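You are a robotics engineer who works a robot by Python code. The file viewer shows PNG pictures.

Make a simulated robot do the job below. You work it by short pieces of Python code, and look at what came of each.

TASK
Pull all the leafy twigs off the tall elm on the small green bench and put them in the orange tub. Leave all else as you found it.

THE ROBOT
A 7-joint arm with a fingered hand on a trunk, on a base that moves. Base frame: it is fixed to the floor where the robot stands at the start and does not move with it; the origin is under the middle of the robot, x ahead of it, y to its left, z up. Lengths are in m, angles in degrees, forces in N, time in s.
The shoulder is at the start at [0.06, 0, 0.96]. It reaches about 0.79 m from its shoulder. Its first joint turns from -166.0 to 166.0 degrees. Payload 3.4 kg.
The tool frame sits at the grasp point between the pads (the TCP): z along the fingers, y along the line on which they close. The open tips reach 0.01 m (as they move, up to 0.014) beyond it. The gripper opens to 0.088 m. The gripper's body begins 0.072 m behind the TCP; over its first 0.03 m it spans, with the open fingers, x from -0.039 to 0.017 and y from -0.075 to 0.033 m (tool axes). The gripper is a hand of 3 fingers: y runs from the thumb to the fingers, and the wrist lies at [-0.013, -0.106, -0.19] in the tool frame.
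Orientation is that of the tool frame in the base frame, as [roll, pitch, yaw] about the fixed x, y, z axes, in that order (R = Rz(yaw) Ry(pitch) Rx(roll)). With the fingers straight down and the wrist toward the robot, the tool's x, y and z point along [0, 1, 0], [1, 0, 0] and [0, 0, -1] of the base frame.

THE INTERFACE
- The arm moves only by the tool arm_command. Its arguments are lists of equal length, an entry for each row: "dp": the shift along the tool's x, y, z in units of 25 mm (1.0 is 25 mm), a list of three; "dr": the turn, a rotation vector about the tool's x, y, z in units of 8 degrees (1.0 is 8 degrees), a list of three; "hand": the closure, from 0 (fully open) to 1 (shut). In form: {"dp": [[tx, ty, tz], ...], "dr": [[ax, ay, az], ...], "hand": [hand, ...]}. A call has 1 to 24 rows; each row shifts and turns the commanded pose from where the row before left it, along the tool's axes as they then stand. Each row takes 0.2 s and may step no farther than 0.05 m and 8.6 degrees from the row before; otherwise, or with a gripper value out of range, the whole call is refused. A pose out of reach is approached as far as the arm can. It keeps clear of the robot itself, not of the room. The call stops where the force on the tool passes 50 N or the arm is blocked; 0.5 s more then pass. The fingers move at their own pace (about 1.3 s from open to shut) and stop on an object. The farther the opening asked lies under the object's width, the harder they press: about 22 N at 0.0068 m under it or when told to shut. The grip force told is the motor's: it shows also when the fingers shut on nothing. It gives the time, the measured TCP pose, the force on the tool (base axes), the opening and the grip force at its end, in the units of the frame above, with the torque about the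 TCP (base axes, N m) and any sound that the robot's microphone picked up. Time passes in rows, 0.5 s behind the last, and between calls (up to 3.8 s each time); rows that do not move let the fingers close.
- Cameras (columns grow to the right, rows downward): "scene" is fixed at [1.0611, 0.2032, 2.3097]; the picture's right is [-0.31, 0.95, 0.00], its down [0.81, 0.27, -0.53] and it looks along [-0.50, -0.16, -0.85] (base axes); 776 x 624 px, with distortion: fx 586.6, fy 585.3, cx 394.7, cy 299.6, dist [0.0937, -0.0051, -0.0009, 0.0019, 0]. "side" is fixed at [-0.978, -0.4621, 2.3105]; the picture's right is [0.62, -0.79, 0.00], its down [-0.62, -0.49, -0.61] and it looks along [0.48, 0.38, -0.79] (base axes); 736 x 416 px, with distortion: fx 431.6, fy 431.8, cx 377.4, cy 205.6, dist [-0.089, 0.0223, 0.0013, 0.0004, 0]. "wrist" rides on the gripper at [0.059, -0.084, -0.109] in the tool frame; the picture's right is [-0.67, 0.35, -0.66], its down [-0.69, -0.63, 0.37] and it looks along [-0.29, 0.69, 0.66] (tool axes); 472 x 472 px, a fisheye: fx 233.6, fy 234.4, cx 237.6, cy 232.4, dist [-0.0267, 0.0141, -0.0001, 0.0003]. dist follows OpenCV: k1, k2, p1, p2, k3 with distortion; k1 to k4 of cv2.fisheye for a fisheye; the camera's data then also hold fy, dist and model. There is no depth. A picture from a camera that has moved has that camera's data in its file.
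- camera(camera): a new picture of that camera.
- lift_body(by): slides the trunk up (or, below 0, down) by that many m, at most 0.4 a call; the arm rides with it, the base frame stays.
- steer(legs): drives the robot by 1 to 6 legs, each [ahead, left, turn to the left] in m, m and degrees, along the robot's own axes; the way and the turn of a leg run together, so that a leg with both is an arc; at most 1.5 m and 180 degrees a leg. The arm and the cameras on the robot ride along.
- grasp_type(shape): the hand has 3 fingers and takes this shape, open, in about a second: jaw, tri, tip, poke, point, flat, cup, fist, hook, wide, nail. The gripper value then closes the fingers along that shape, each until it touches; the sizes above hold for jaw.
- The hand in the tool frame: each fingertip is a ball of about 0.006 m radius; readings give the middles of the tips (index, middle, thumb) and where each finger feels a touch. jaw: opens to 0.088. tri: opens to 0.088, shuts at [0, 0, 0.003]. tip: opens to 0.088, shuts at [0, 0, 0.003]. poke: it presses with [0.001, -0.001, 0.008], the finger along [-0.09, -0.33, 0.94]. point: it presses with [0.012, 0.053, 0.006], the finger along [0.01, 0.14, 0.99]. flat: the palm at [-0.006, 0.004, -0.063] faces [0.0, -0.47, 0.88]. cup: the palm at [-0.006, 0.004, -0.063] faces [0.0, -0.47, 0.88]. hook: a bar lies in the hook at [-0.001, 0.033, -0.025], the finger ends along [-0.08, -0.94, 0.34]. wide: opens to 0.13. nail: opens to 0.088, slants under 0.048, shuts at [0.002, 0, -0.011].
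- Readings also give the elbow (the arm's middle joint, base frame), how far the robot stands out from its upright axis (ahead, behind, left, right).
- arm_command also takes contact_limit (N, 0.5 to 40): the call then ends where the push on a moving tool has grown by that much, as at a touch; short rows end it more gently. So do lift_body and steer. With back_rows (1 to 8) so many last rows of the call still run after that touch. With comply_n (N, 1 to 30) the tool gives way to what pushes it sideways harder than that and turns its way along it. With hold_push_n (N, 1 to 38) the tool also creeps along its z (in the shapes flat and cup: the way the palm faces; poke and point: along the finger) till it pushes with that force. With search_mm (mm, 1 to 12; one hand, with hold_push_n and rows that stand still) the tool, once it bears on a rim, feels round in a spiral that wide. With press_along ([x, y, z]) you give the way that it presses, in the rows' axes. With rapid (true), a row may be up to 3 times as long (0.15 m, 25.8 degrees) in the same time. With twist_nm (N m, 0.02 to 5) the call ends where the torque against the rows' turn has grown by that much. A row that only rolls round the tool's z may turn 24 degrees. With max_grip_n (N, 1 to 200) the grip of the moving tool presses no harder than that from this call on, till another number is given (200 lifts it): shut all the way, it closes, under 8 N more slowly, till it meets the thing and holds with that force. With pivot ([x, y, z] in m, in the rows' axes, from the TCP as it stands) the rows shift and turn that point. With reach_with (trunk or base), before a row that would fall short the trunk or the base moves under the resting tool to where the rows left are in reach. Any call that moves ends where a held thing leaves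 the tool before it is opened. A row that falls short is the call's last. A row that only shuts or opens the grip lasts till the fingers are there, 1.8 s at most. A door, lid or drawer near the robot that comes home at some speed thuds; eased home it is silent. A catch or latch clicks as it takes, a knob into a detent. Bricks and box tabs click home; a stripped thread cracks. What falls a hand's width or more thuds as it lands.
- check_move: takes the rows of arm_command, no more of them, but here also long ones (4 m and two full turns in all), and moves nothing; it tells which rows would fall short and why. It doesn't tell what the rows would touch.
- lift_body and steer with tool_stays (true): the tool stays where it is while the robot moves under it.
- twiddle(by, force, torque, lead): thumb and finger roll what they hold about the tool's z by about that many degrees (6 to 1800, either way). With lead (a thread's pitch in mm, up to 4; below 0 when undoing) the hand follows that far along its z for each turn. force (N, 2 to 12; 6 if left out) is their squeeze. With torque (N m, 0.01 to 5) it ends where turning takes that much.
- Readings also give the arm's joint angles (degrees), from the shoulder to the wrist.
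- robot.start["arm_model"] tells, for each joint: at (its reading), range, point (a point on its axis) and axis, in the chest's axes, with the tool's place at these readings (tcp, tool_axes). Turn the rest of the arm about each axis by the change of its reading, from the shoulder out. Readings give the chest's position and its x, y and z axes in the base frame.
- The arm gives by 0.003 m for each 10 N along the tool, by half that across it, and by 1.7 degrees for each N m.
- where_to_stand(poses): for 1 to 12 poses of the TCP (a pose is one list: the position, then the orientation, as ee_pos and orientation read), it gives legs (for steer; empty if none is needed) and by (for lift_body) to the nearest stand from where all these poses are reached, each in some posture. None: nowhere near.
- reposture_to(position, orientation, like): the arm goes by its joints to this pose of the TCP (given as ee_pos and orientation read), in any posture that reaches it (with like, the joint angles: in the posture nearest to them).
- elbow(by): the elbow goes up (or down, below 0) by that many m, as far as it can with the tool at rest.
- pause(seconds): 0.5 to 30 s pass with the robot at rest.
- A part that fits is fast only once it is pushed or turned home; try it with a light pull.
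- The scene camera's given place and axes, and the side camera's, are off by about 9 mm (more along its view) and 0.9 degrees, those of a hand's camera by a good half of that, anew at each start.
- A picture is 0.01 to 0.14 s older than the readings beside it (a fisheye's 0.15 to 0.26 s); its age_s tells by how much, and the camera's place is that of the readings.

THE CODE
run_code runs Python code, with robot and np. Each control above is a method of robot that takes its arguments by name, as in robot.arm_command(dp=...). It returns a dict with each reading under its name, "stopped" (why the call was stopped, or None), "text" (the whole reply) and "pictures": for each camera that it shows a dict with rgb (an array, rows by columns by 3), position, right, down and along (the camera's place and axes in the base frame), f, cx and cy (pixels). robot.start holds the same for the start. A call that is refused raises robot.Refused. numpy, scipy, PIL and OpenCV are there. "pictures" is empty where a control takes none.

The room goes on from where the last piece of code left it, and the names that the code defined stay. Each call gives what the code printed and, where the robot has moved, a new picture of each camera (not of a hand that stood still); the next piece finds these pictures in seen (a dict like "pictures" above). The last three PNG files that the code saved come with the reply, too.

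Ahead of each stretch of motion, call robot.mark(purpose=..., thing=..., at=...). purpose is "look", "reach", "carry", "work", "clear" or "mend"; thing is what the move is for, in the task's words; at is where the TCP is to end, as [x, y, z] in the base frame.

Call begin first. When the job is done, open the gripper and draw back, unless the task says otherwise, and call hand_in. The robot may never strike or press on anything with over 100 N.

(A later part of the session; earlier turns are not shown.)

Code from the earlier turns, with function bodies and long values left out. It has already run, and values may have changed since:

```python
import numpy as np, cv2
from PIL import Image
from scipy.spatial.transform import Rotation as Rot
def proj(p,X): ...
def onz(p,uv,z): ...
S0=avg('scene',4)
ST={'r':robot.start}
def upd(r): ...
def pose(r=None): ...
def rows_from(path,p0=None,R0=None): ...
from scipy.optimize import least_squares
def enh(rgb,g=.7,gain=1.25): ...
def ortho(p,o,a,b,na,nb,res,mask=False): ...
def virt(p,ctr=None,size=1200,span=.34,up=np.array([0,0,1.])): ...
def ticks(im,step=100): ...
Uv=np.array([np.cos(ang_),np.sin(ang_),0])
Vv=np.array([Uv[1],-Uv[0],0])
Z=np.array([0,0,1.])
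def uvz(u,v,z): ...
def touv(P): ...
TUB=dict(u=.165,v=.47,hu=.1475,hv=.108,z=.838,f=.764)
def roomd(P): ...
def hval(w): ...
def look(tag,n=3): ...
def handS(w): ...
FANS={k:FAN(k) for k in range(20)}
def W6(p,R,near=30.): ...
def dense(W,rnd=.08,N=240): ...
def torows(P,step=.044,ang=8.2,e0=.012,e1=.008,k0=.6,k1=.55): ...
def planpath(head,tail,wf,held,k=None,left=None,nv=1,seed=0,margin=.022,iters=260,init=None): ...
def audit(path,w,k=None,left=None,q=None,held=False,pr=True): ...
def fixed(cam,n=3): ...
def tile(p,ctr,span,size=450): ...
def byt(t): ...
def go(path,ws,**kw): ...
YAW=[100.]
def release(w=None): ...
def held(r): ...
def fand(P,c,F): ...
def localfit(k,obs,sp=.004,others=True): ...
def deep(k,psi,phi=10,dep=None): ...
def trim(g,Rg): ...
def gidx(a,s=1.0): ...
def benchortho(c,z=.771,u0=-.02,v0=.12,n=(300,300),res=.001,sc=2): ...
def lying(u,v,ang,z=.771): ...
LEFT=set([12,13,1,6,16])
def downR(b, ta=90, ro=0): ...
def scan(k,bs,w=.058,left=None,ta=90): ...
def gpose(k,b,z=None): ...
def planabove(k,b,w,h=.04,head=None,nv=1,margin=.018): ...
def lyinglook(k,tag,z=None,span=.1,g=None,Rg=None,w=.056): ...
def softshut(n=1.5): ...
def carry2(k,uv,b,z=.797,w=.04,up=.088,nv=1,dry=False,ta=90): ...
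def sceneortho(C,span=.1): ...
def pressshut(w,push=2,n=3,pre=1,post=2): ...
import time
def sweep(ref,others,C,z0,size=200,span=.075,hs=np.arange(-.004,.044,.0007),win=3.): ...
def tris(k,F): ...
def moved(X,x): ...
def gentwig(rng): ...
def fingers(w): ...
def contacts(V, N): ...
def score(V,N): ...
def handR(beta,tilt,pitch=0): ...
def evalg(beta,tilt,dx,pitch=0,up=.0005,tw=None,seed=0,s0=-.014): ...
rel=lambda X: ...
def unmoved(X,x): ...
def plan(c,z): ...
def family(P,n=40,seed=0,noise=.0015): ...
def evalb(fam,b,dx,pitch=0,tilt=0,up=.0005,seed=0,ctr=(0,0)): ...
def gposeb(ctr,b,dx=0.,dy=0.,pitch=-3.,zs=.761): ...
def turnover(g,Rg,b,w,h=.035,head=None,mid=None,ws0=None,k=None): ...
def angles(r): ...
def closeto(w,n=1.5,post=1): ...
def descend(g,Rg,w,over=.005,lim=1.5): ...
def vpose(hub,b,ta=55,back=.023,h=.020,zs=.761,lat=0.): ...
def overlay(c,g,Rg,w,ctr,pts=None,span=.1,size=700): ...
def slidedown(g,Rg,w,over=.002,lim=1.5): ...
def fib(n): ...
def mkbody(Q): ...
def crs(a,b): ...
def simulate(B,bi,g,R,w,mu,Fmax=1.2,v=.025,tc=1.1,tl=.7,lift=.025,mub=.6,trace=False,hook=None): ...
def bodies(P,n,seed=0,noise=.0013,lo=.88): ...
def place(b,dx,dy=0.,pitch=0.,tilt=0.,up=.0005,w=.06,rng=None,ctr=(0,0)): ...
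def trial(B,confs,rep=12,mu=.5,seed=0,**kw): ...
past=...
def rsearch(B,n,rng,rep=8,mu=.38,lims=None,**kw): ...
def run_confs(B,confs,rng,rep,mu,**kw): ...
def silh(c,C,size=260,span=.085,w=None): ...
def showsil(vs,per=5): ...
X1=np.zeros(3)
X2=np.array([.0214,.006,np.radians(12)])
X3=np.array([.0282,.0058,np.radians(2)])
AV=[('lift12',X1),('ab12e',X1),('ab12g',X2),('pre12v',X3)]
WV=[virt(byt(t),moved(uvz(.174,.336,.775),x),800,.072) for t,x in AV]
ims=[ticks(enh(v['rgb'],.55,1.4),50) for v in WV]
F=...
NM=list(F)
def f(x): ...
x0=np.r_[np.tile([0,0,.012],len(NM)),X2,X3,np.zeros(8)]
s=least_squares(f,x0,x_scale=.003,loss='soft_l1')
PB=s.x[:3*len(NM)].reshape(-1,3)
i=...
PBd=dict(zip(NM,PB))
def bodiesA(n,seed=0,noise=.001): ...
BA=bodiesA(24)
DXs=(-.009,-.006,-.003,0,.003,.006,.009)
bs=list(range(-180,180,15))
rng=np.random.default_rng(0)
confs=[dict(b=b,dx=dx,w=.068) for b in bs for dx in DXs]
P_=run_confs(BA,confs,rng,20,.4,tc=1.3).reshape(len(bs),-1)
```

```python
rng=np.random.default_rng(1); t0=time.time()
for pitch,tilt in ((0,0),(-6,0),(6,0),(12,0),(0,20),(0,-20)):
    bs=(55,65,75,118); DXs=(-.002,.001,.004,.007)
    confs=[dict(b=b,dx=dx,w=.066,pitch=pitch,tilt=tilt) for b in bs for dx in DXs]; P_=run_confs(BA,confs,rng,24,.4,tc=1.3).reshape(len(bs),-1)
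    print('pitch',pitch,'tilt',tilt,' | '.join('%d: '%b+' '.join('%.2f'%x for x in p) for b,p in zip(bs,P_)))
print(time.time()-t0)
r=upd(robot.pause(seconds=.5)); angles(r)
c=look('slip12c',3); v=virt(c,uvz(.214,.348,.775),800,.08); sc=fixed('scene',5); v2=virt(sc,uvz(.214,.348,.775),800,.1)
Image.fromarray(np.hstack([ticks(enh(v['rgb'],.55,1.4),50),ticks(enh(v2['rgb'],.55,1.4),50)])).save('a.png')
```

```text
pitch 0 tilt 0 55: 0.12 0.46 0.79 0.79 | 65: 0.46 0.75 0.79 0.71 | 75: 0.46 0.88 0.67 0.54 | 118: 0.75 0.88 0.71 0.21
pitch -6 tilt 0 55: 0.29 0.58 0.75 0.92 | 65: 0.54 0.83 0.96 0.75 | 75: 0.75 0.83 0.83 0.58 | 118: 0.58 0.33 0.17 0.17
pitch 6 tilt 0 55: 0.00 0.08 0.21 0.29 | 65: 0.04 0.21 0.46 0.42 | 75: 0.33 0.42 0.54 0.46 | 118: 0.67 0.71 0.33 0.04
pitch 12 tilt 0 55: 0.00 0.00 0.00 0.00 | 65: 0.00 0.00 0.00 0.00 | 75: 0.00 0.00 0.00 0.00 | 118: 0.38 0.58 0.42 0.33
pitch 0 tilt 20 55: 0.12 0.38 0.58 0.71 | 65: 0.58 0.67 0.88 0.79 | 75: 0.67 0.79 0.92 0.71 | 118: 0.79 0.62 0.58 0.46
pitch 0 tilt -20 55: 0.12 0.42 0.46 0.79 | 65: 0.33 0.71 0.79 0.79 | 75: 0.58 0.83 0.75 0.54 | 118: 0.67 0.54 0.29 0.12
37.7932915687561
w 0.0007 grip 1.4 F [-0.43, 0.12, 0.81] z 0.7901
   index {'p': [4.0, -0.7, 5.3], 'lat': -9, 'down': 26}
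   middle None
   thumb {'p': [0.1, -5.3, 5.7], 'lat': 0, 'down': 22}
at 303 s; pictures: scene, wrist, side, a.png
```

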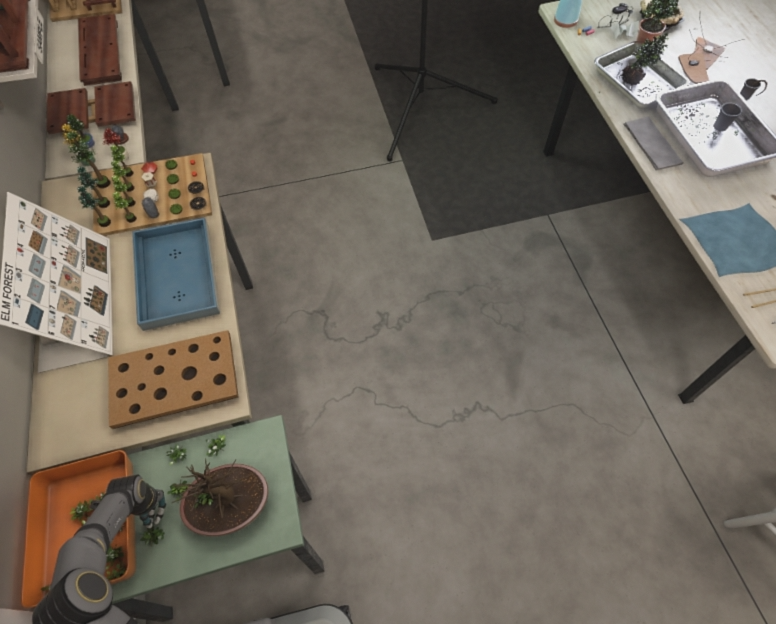

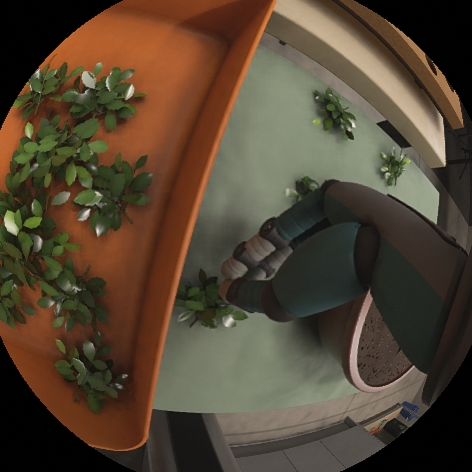

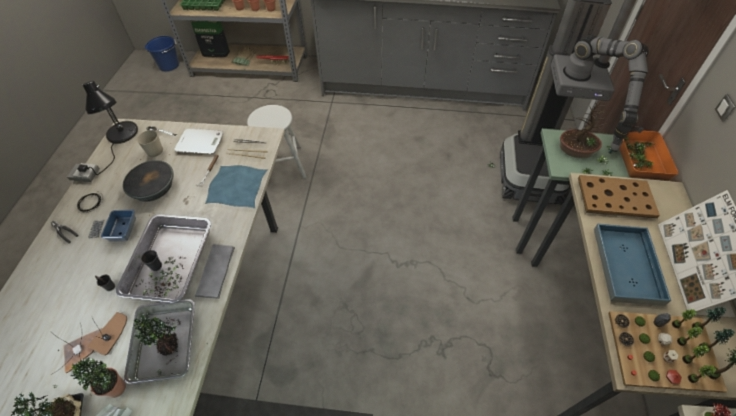

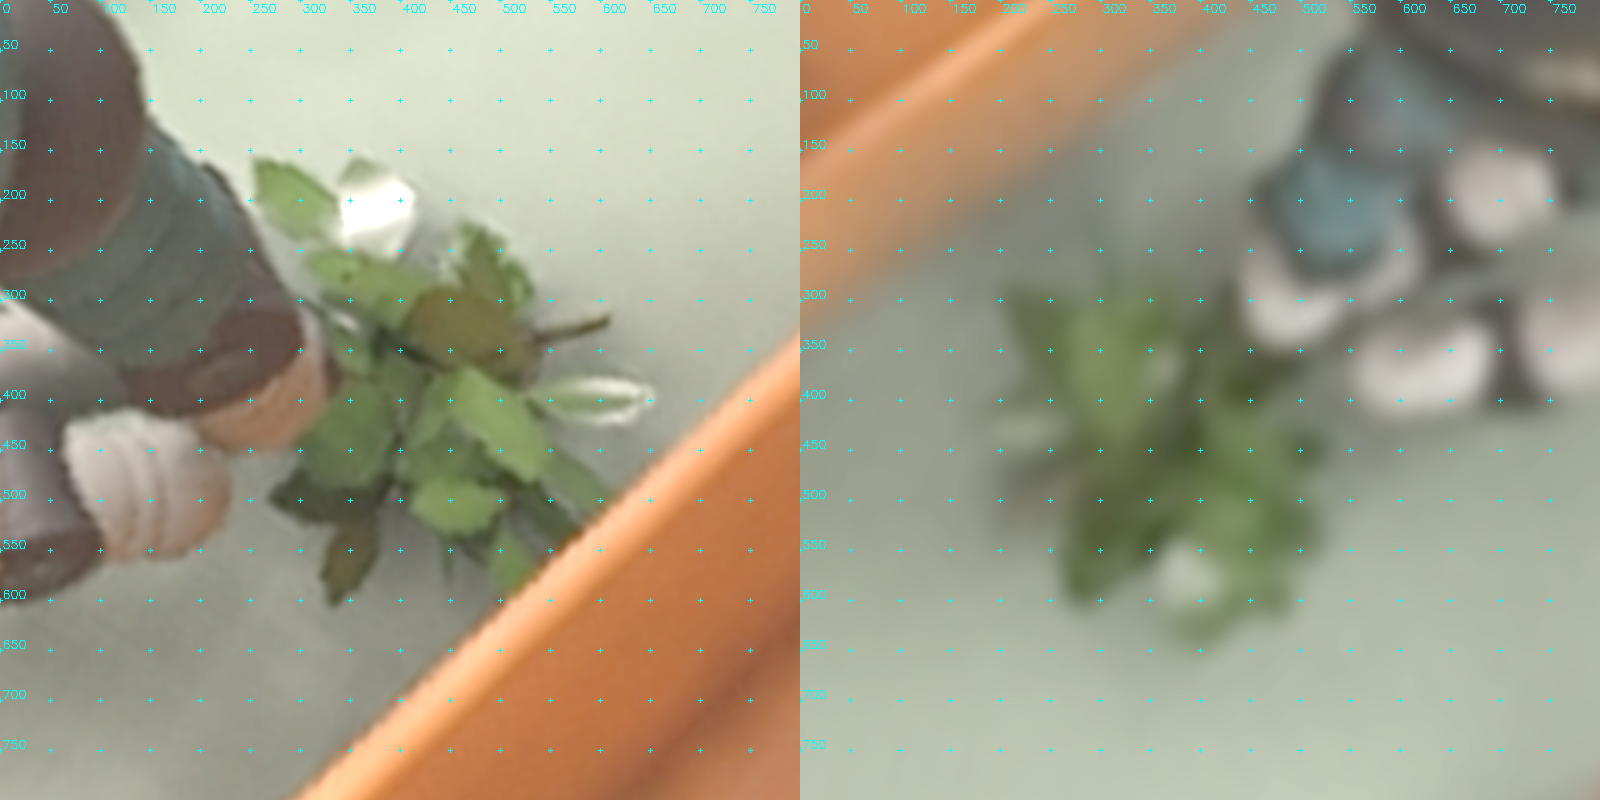

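```python
PA={n:uvz(.174+p[0],.336+p[1],.761+p[2]) for n,p in PBd.items()}
def fitpose(obs,x0,PA=None,mv=None):
    PA=PA or globals()['PA']; mv=mv or moved
    s=least_squares(lambda x:np.concatenate([proj(vv,mv(PA[n],x))[0]-p for vv,n,p in obs]),x0,loss='soft_l1',f_scale=8,x_scale=[.003,.003,.1]); print(s.x[:2].round(4),np.degrees(s.x[2]).round(1),s.fun.round()); return s.x
XA=fitpose([(v,'r2',(254,158)),(v,'r3',(355,157)),(v,'rb',(462,222)),(v,'stalk',(610,320)),(v,'hub',(535,340)),(v,'lowleaf',(656,397)),(v,'lowtip',(335,606)),(v,'low2',(267,500))],[.04,.01,0])
for n in ('stalk','lowleaf','l2','ltip','top','r2'): print(n,touv(moved(PA[n],XA)).round(4))
rng=np.random.default_rng(2)
for pitch in (-6,-10,-15):
    bs=(40,48,56,64,72,80); DXs=(.001,.004,.007)
    confs=[dict(b=b,dx=dx,w=.066,pitch=pitch) for b in bs for dx in DXs]; P_=run_confs(BA,confs,rng,24,.4,tc=1.3).reshape(len(bs),-1)
    print('pitch',pitch,' | '.join('%d: '%b+' '.join('%.2f'%x for x in p) for b,p in zip(bs,P_)))
# tub wall foot from the lowest wrist view and scene
print(touv(onz(v2,np.array([200.,170.]),.761)).round(4),touv(onz(v2,np.array([0.,330.]),.761)).round(4),'rim',touv(onz(v,np.array([600.,520.]),.838)).round(4),touv(onz(v,np.array([300.,795.]),.838)).round(4))
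```

```text
[0.0427 0.0087] -16.7 [  2.  -1.   7.   1.  10.   4. -10.  -0.  -5.  -4.  -4.  -6.  -2.  -0.   4.   7.]
stalk [0.2402 0.3523 0.7638]
lowleaf [0.2346 0.3638 0.7716]
l2 [0.2213 0.3746 0.7753]
ltip [0.2067 0.3745 0.7828]
top [0.1913 0.3454 0.7897]
r2 [0.2217 0.3172 0.7763]
pitch -6 40: 0.08 0.29 0.54 | 48: 0.25 0.62 0.83 | 56: 0.62 0.79 0.79 | 64: 0.79 0.88 0.88 | 72: 0.92 0.83 0.67 | 80: 0.83 0.79 0.54
pitch -10 40: 0.04 0.25 0.29 | 48: 0.25 0.38 0.58 | 56: 0.50 0.75 0.75 | 64: 0.75 0.79 0.79 | 72: 0.83 0.79 0.83 | 80: 0.79 0.83 0.67
pitch -15 40: 0.00 0.08 0.25 | 48: 0.08 0.33 0.54 | 56: 0.46 0.46 0.62 | 64: 0.50 0.62 0.75 | 72: 0.67 0.75 0.79 | 80: 0.50 0.67 0.67
[0.2099 0.3934 0.761 ] [0.2434 0.392  0.761 ] rim [0.1979 0.3811 0.838 ] [0.1764 0.381  0.838 ]
at 303 s; pictures: none, as the robot has not moved
```

```python
ctrA=(.174+XA[0],.336+XA[1]); bA=68+np.degrees(XA[2]); wA=.057; g,Rg=gposeb(ctrA,bA,.003,.0005,pitch=-5); FANS[12]=lying(ctrA[0],ctrA[1],10,.773); print(touv(g),bA)
t,R=pose(); w0=W6(t,R,YAW[0]); wg=W6(g,Rg,32.9-bA); pre=wg+np.r_[Z*.03-Vv*.003,0,0,0]
P=dense([w0,w0+np.r_[Z*.014,0,0,0],(w0+pre)/2+np.r_[Z*.02-Vv*.004,0,0,0],pre]); path=torows(P,step=.04,e0=.005); n=len(path); ws=[.02,.03,.045]+[wA]*(n-3); o=audit(path,ws,12); print(o[0].T.round(3))
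H,nf=handS(wA); Pw=H[:,:3]@Rg.T+g; m=Pw[:,2]>.81; print('final side',(roomd(Pw[m])-H[m,3]).min().round(4))
robot.mark(purpose='mend',thing='fallen leafy twig',at=g.tolist())
if o[0].min()>0.0:
    r=go(path,ws,max_grip_n=20); YAW[0]=wg[3]
    c=look('pre12w',3); im,v=overlay(c,g,Rg,wA,uvz(*ctrA,.773),[moved(x,XA) for x in PA.values()],span=.09,size=800); Image.fromarray(im).save('a.png')
```

```text
[0.214  0.3462 0.7725] 51.31223742933014
rows 7 clear wood/leaf/room [0.032 0.022 0.001] at [0 0 6] ikerr 0.0001 jump 11 margin 41 [-92.  77. -59. 104.  31.  36.  80.]
[[0.032 0.041 0.048 0.053 0.06  0.07  0.081]
 [0.022 0.034 0.038 0.04  0.045 0.048 0.051]
 [0.017 0.022 0.018 0.012 0.009 0.005 0.001]]
final side -0.0003
go: t 305.2 None err mm [0.1 0.5 0.7] deg 0.3 w 0.0556 grip 0.1 q [-92.  77. -59. 104.  31.  35.  81.] [] {}
at 305 s; pictures: scene, wrist, side, a.png
```

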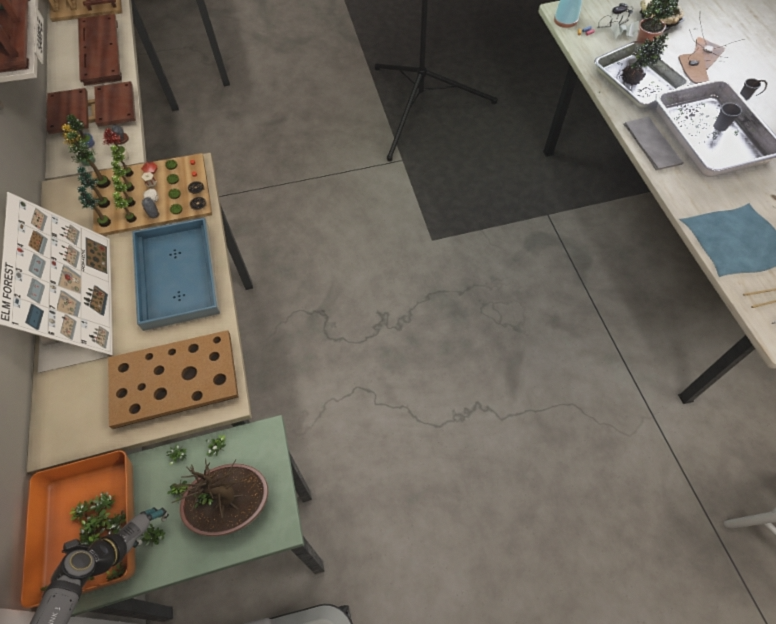

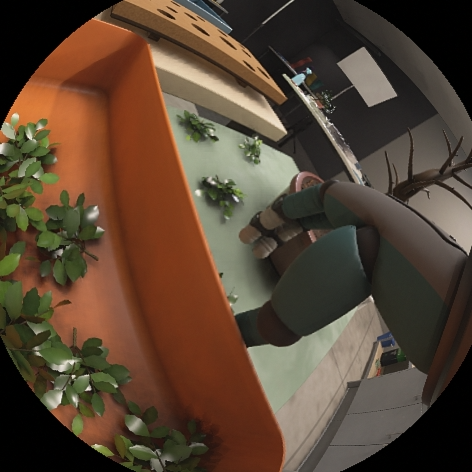

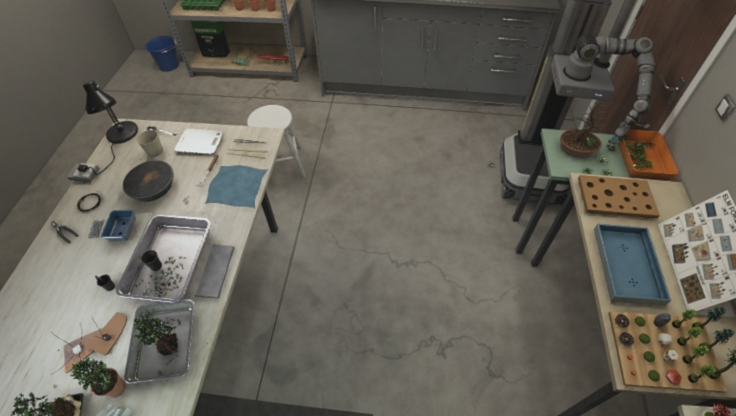

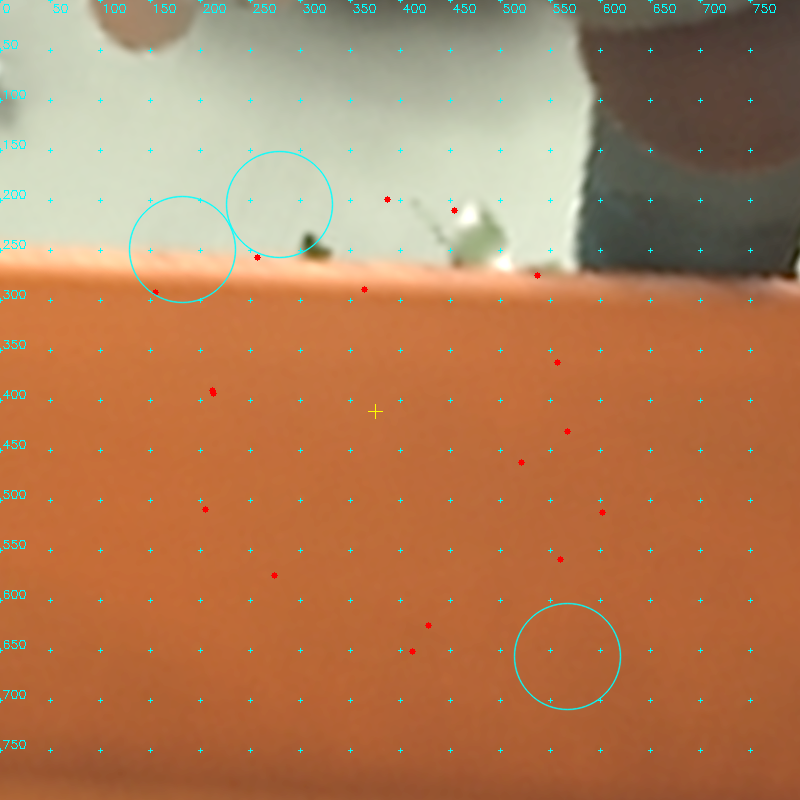

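```python
sc=fixed('scene',8); im2,v2=overlay(sc,g,Rg,wA,uvz(*ctrA,.773),[moved(x,XA) for x in PA.values()],span=.09,size=800)
Xn=fitpose([(v,'leaf2',(305,235)),(v,'rtip',(412,200)),(v,'r2',(472,203))],XA)
im3,_=overlay(sc,g,Rg,wA,uvz(*ctrA,.773),[moved(x,Xn) for x in PA.values()],span=.09,size=800)
Image.fromarray(np.hstack([im2,im3])).save('a.png')
```

```text
[0.0479 0.0069] -22.3 [-6. 23.  2. -8.  4. -4.]
at 305 s; pictures: a.png
```

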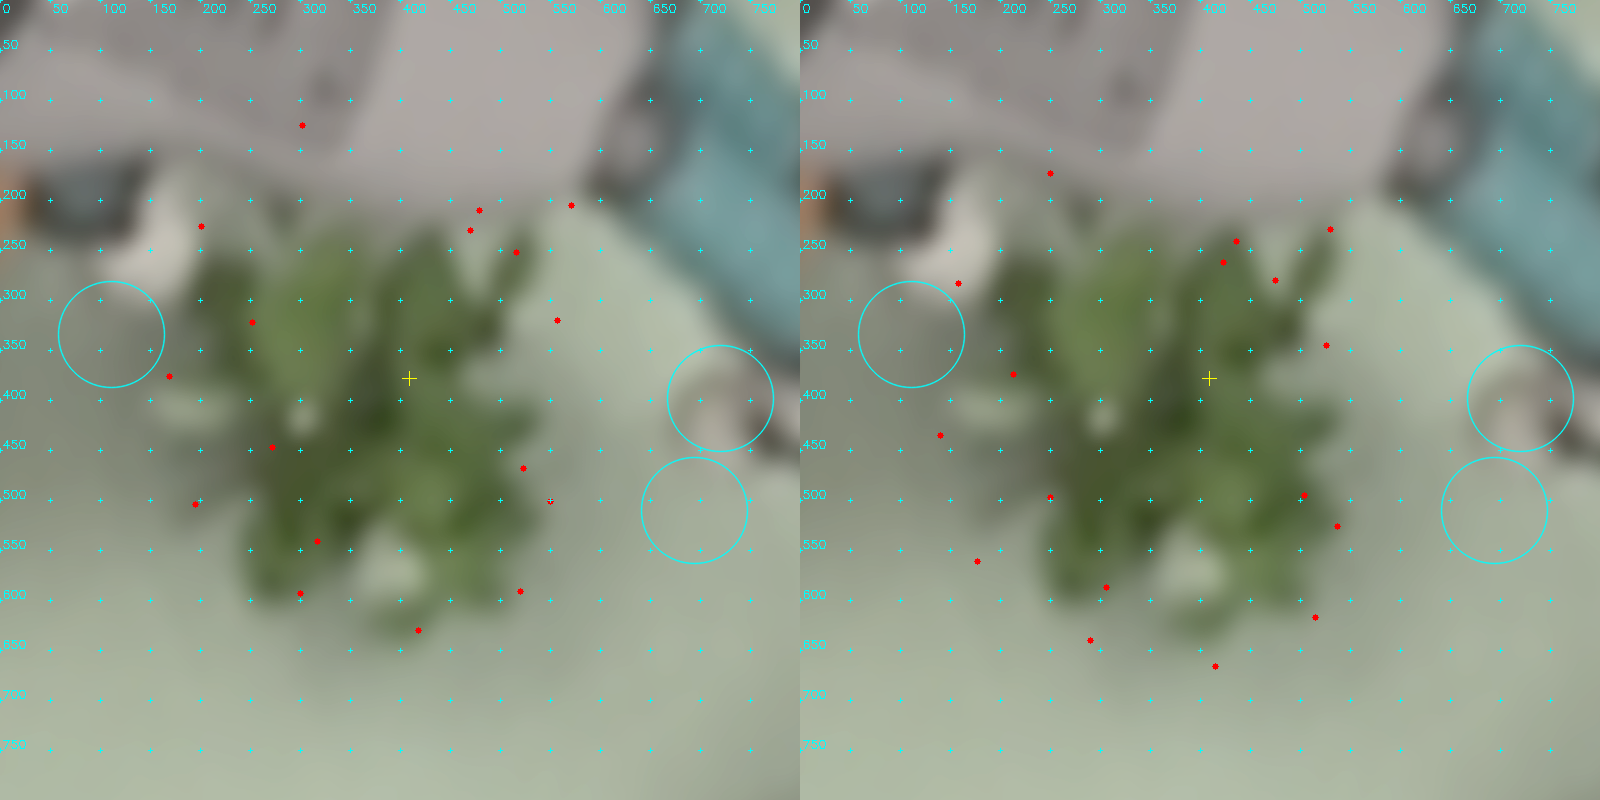

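```python
g=g+Uv*.0015-Vv*.0003; g[2]=.7743
def lower(g,Rg,w,lim=1.5):
    t,R=pose(); h=t[2]-g[2]; hs=[x for x in (.034,.027,.018,.009,.003) if x<h-.002]+[0]; rv=Rot.from_matrix(R.T@Rg).as_rotvec(); m=max(1,int(np.ceil(np.degrees(np.linalg.norm(rv))/7)))
    path=[(g+Z*s,R@Rot.from_rotvec(rv*min(1,(i+1)/m)).as_matrix()) for i,s in enumerate(hs)]; dp,dr=rows_from(path)
    r=upd(robot.arm_command(dp=dp,dr=dr,hand=[hval(w)]*len(dp),contact_limit=lim))
    print('lower t',r['t'],str(r['stopped'])[:18],'uvz',touv(pose()[0]).round(4),'err',((pose()[0]-g)@Rg*1000).round(1),'touch',r.get('touch')); return r
def pinch(g,Rg,w,n=1.2):
    t,R=pose(); e=(g-t)@R; e=(e*.8/.025).tolist() if np.abs(e).max()>.0012 else [0,0,0]
    r=upd(robot.arm_command(dp=[e,[0,0,0],[0,0,0],[0,0,0]],dr=[[0,0,0]]*4,hand=[hval(w),1.,1.,1.],max_grip_n=n)); angles(r); return r
r=lower(g,Rg,wA)
if not r['stopped']: r=pinch(g,Rg,wA)
Image.fromarray(tile(fixed('scene',3),pose()[0],.12,600)).save('a.png')
```

```text
lower t 307.0 None uvz [0.2154 0.3442 0.7737] err [-1.   1.3  0.7] touch None
w 0.0382 grip 0.1 F [-0.06, -0.17, -0.35] z 0.7740
   index None
   middle None
   thumb None
at 309 s; pictures: scene, wrist, side, a.png
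```

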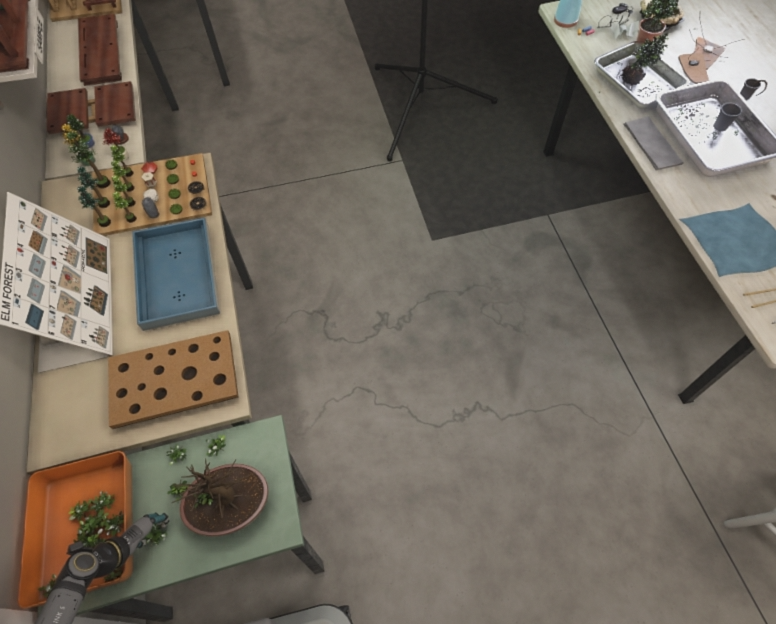

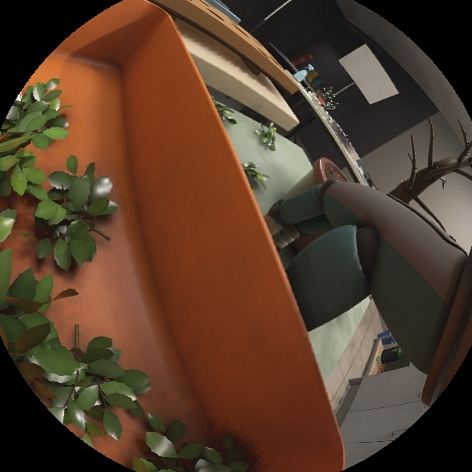

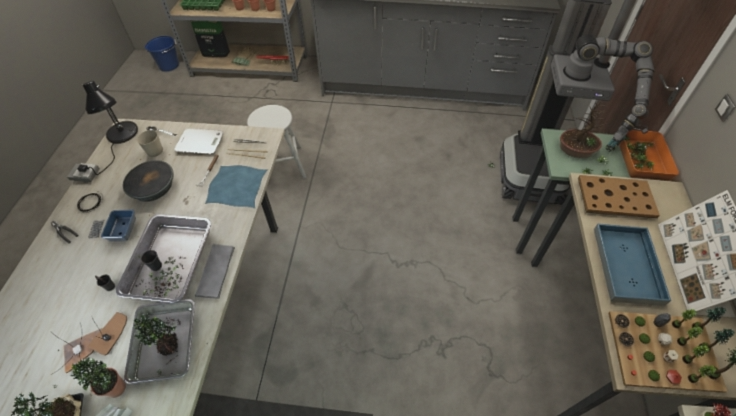

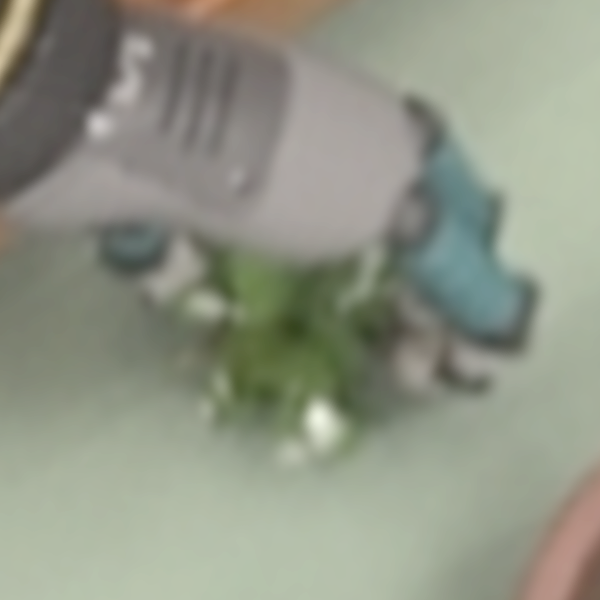

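```python
r=upd(robot.pause(seconds=.5)); angles(r); print((np.array(r['fingertips'])*1000).round(1).tolist())
sc2=fixed('scene',5)
def tubortho(c):
    im=enh(ortho(c,uvz(-.03,.35,.838),Uv,Vv,760,600,.0005),.65,1.3).copy()
    for u in np.arange(0,.35,.05):
        for v_ in np.arange(.36,.65,.02): cv2.drawMarker(im,(int((u+.03)/.0005),int((v_-.35)/.0005)),(0,255,255),cv2.MARKER_CROSS,5)
    for v_ in np.arange(.36,.65,.02): cv2.putText(im,'%.2f'%v_,(2,int((v_-.35)/.0005)),0,.4,(0,255,255))
    return im
Image.fromarray(np.vstack([np.hstack([tubortho(S0),tubortho(sc)]),np.hstack([tubortho(sc2),cv2.resize(tile(sc2,pose()[0],.12,600),(760,600))])])).save('a.png')
```

```text
w 0.0318 grip 1.2 F [-0.26, -0.2, 0.08] z 0.7741
   index {'p': [2.6, 15.7, 2.3], 'lat': -41, 'down': -31}
   middle {'p': [-9.4, 18.1, 1.9], 'lat': -3, 'down': -32}
   thumb {'p': [-1.1, -24.7, -14.2], 'lat': -45, 'down': -87}
[[5.5, 19.0, 4.3], [-9.1, 22.4, 4.6], [-0.4, -25.4, 3.1]]
at 309 s; pictures: scene, wrist, side, a.png
```

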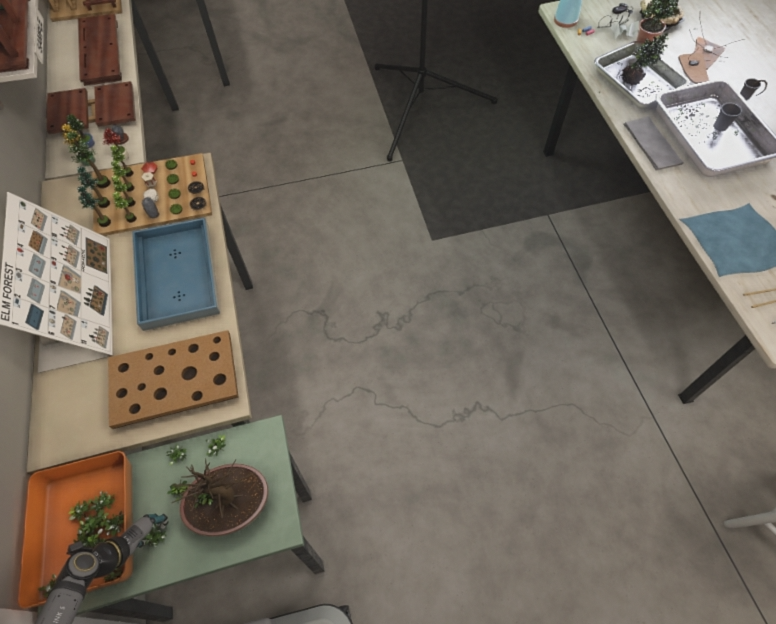

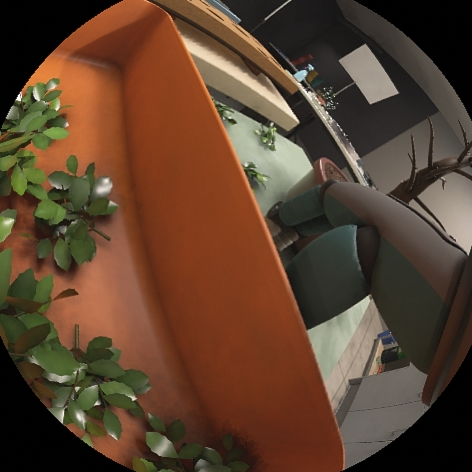

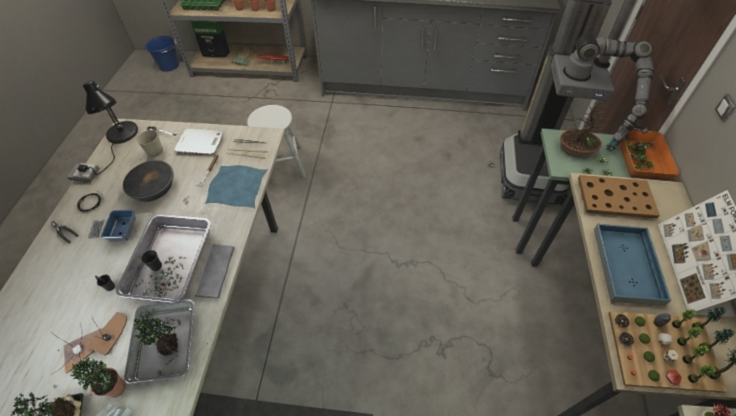

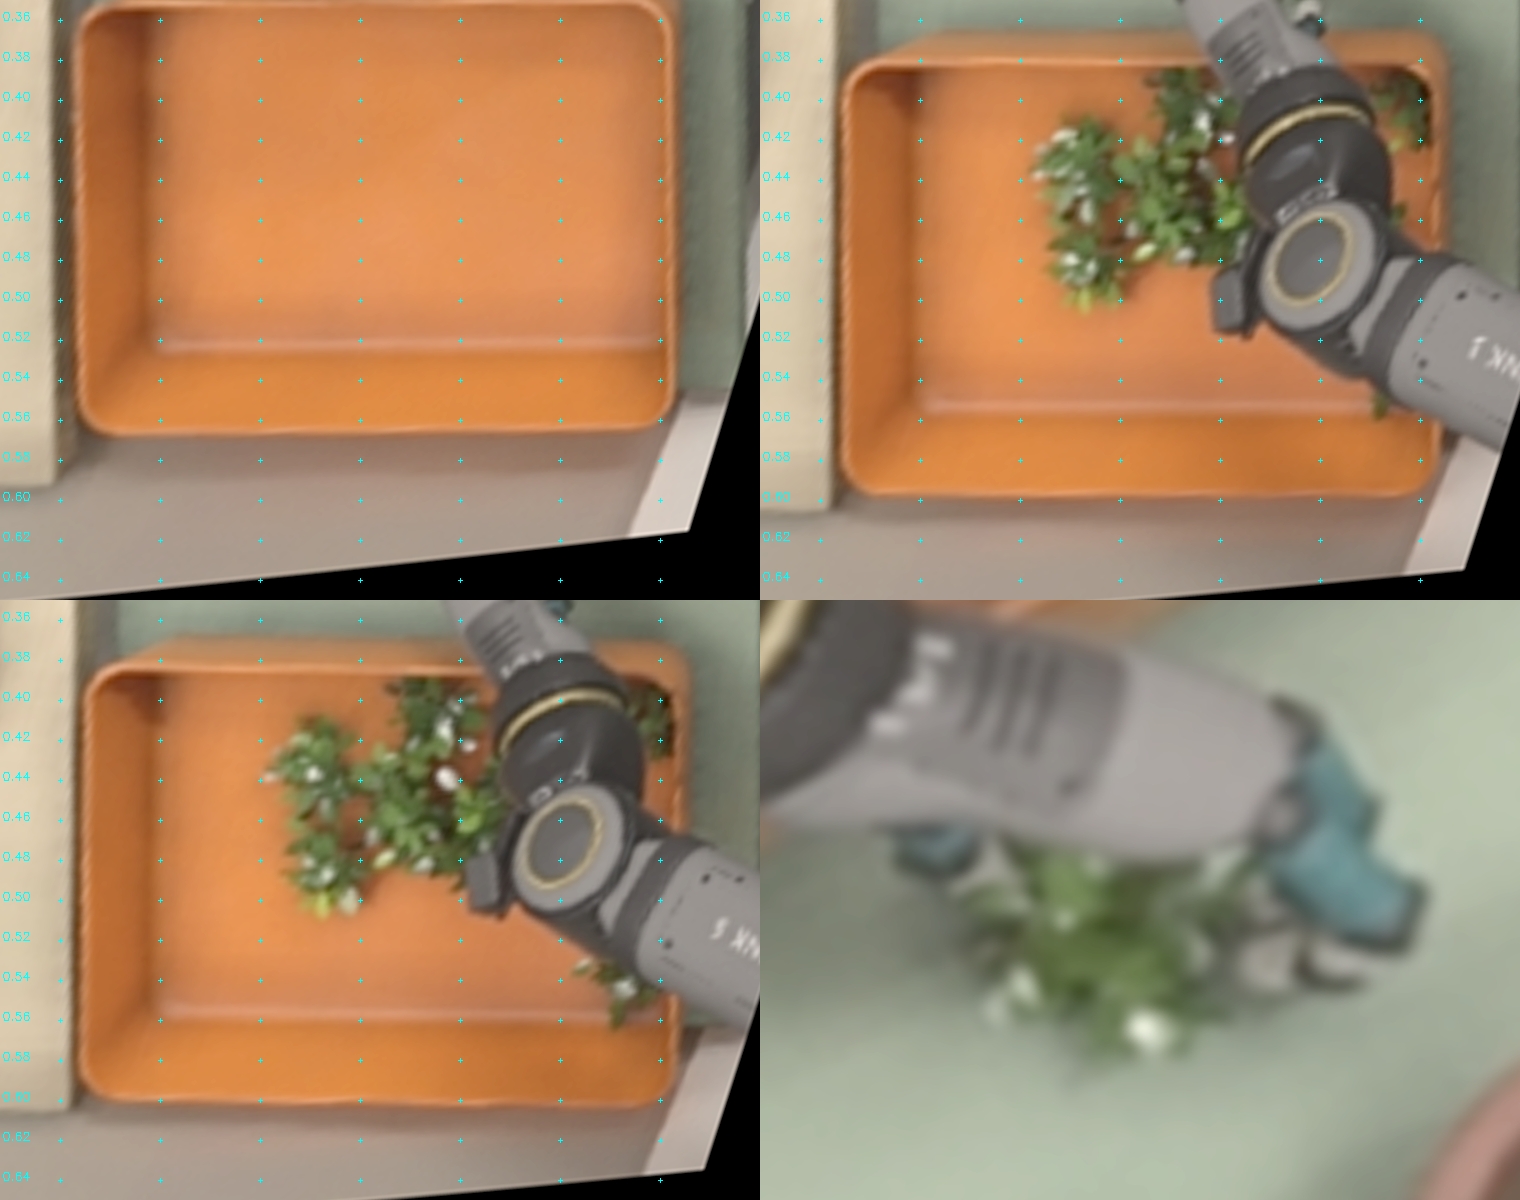

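```python
TUB['v']=.493
HELD=np.array([[np.cos(a)*.02,np.sin(a)*.013,-.003,.011] for a in np.arange(8)*np.pi/4])
def carry2(k,uv,b,z=.803,w=.036,head=None,nv=1,dry=False,ta=90,top=.872):
    t,R=pose(); w0=W6(t,R,YAW[0]); e=uvz(uv[0],uv[1],z); we=W6(e,downR(b,ta),32.9-b); hd=[w0]+[w0+np.r_[x,0,0,0] for x in (head or [Z*(top-t[2]-.01)])]
    P,c=planpath(hd,[we+np.r_[0,0,top-z,0,0,0],we],lambda s:w,True,k=k,margin=.018,iters=150,nv=nv)
    path=torows(P,step=.032,e0=.004); o=audit(path,w,k,held=True)
    if dry or o[1]>1e-3 or o[0][3:].min()<.002 or o[2]>28: print('NOT RUN',o[0].T.round(3)); return None
    robot.mark(purpose='mend',thing='fallen leafy twig',at=e.tolist())
    r=go(path,-1)
    if not r['stopped']: YAW[0]=we[3]
    return r
r=carry2(12,(.10,.495),15,z=.808,head=[Z*.02-Vv*.005,Z*.088-Vv*.004],ta=80)
if held(r): angles(r); LEFT.discard(12); r=release(.056)
```

```text
rows 16 clear wood/leaf/room [0.045 0.048 0.004] at [ 6  0 14] ikerr 0.0002 jump 15 margin 33 [-59.  78. -42.  52.  25.  43.  49.]
go: t 313.2 None err mm [ 3.8 -1.  -2.4] deg 0.3 w 0.0324 grip 0.7 q [-59.  78. -41.  52.  24.  43.  50.] [] {'touch': [None, [-0.0097, 0.0172, 0.0016], [-0.0006, -0.0248, -0.0147]]}
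w 0.0324 grip 0.7 F None z 0.8056
   index None
   middle {'p': [-9.7, 17.2, 1.6], 'lat': -4, 'down': -15}
   thumb {'p': [-0.6, -24.8, -14.7], 'lat': -71, 'down': -89}
t 314.4 w 0.0549 grip 0.0 F [-0.08, -0.1, -0.16] [34.0, 34.0, -34.0] {} None
at 314 s; pictures: scene, wrist, side
```

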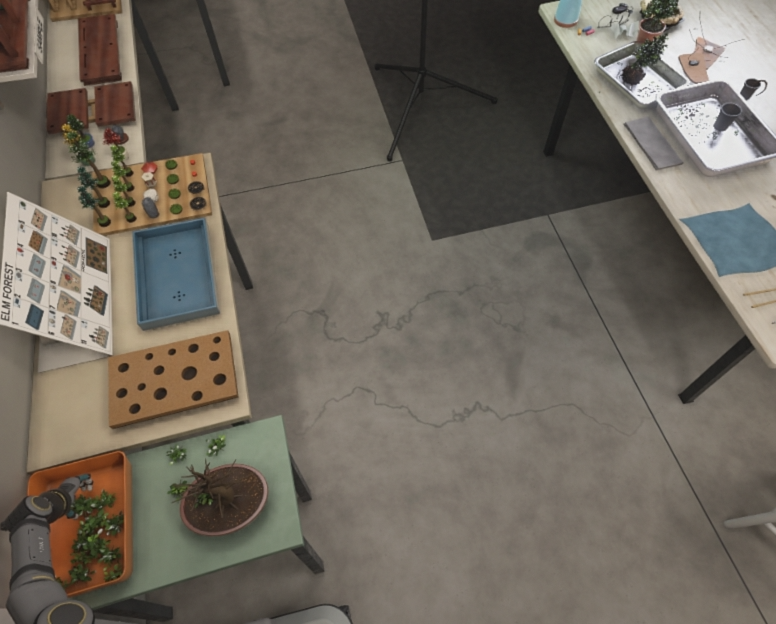

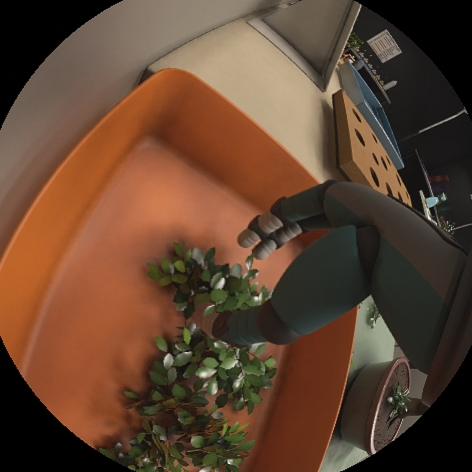

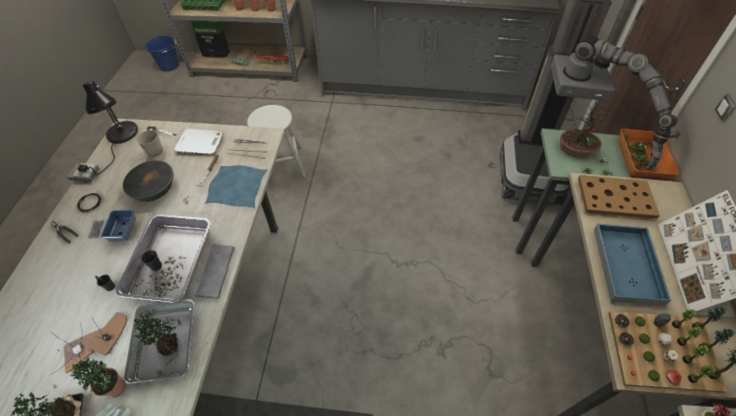

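```python
import inspect,time
from PIL import Image
sc=fixed('scene',4); sd=fixed('side',4)
Image.fromarray(np.hstack([tile(sc,uvz(.15,.3,.78),.75,800),tile(sd,uvz(.15,.3,.78),.75,800)])).save('k1.png')
tags=['low12','ab12e','ab12f','ab12f2','lift12','pre12v','slip12c','pre12w','ab12g']
ims=[]
for t_ in tags:
    c=byt(t_); im=tile(c,uvz(.085,.245,.772),.24,520).copy(); cv2.putText(im,t_+' '+str(touv(np.array(c['position'])).round(3)),(4,18),0,.55,(255,255,0),2); ims.append(im)
Image.fromarray(np.vstack([np.hstack(ims[i:i+3]) for i in (0,3,6)])).save('k2.png')
print(ST['r']['text'])
```

```text
t: 314.4
ee_pos: [0.9814, -0.6378, 0.8057]
orientation: [-169.9, 0.2, -72.0]
wrist_force: [-0.1, 0.2, -0.1]
mean force: [-0.08, -0.1, -0.16]
torque: [-0.01, 0.01, -0.02]
grip_width: 0.0549
grasp_force: 0.0
shape: jaw
fingertips: [[0.0043, 0.0335, 0.0036], [-0.0091, 0.0343, 0.0032], [0.0001, -0.0339, 0.0034]]
joint angles: [-58.9, 78.2, -41.3, 52.2, 23.6, 42.9, 49.6]
elbow: [1.1966, -0.357, 1.1307]
joints allow a turn about the tool's z of: [20.0, -90.0]
trunk travel left (down, up): [-0.578, 0.012]
robot x, y, heading: [1.2748, -0.0679, -149.9]
stands out: [0.601, 0.263, 0.439, 0.271]
chest position: [1.2752, -0.0691, 1.1059]
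chest axes: [[-0.8632, -0.5049, 0.0001], [0.5049, -0.8632, -0.0013], [0.0008, -0.0011, 1.0]]
at 314 s; pictures: k1.png, k2.png
```

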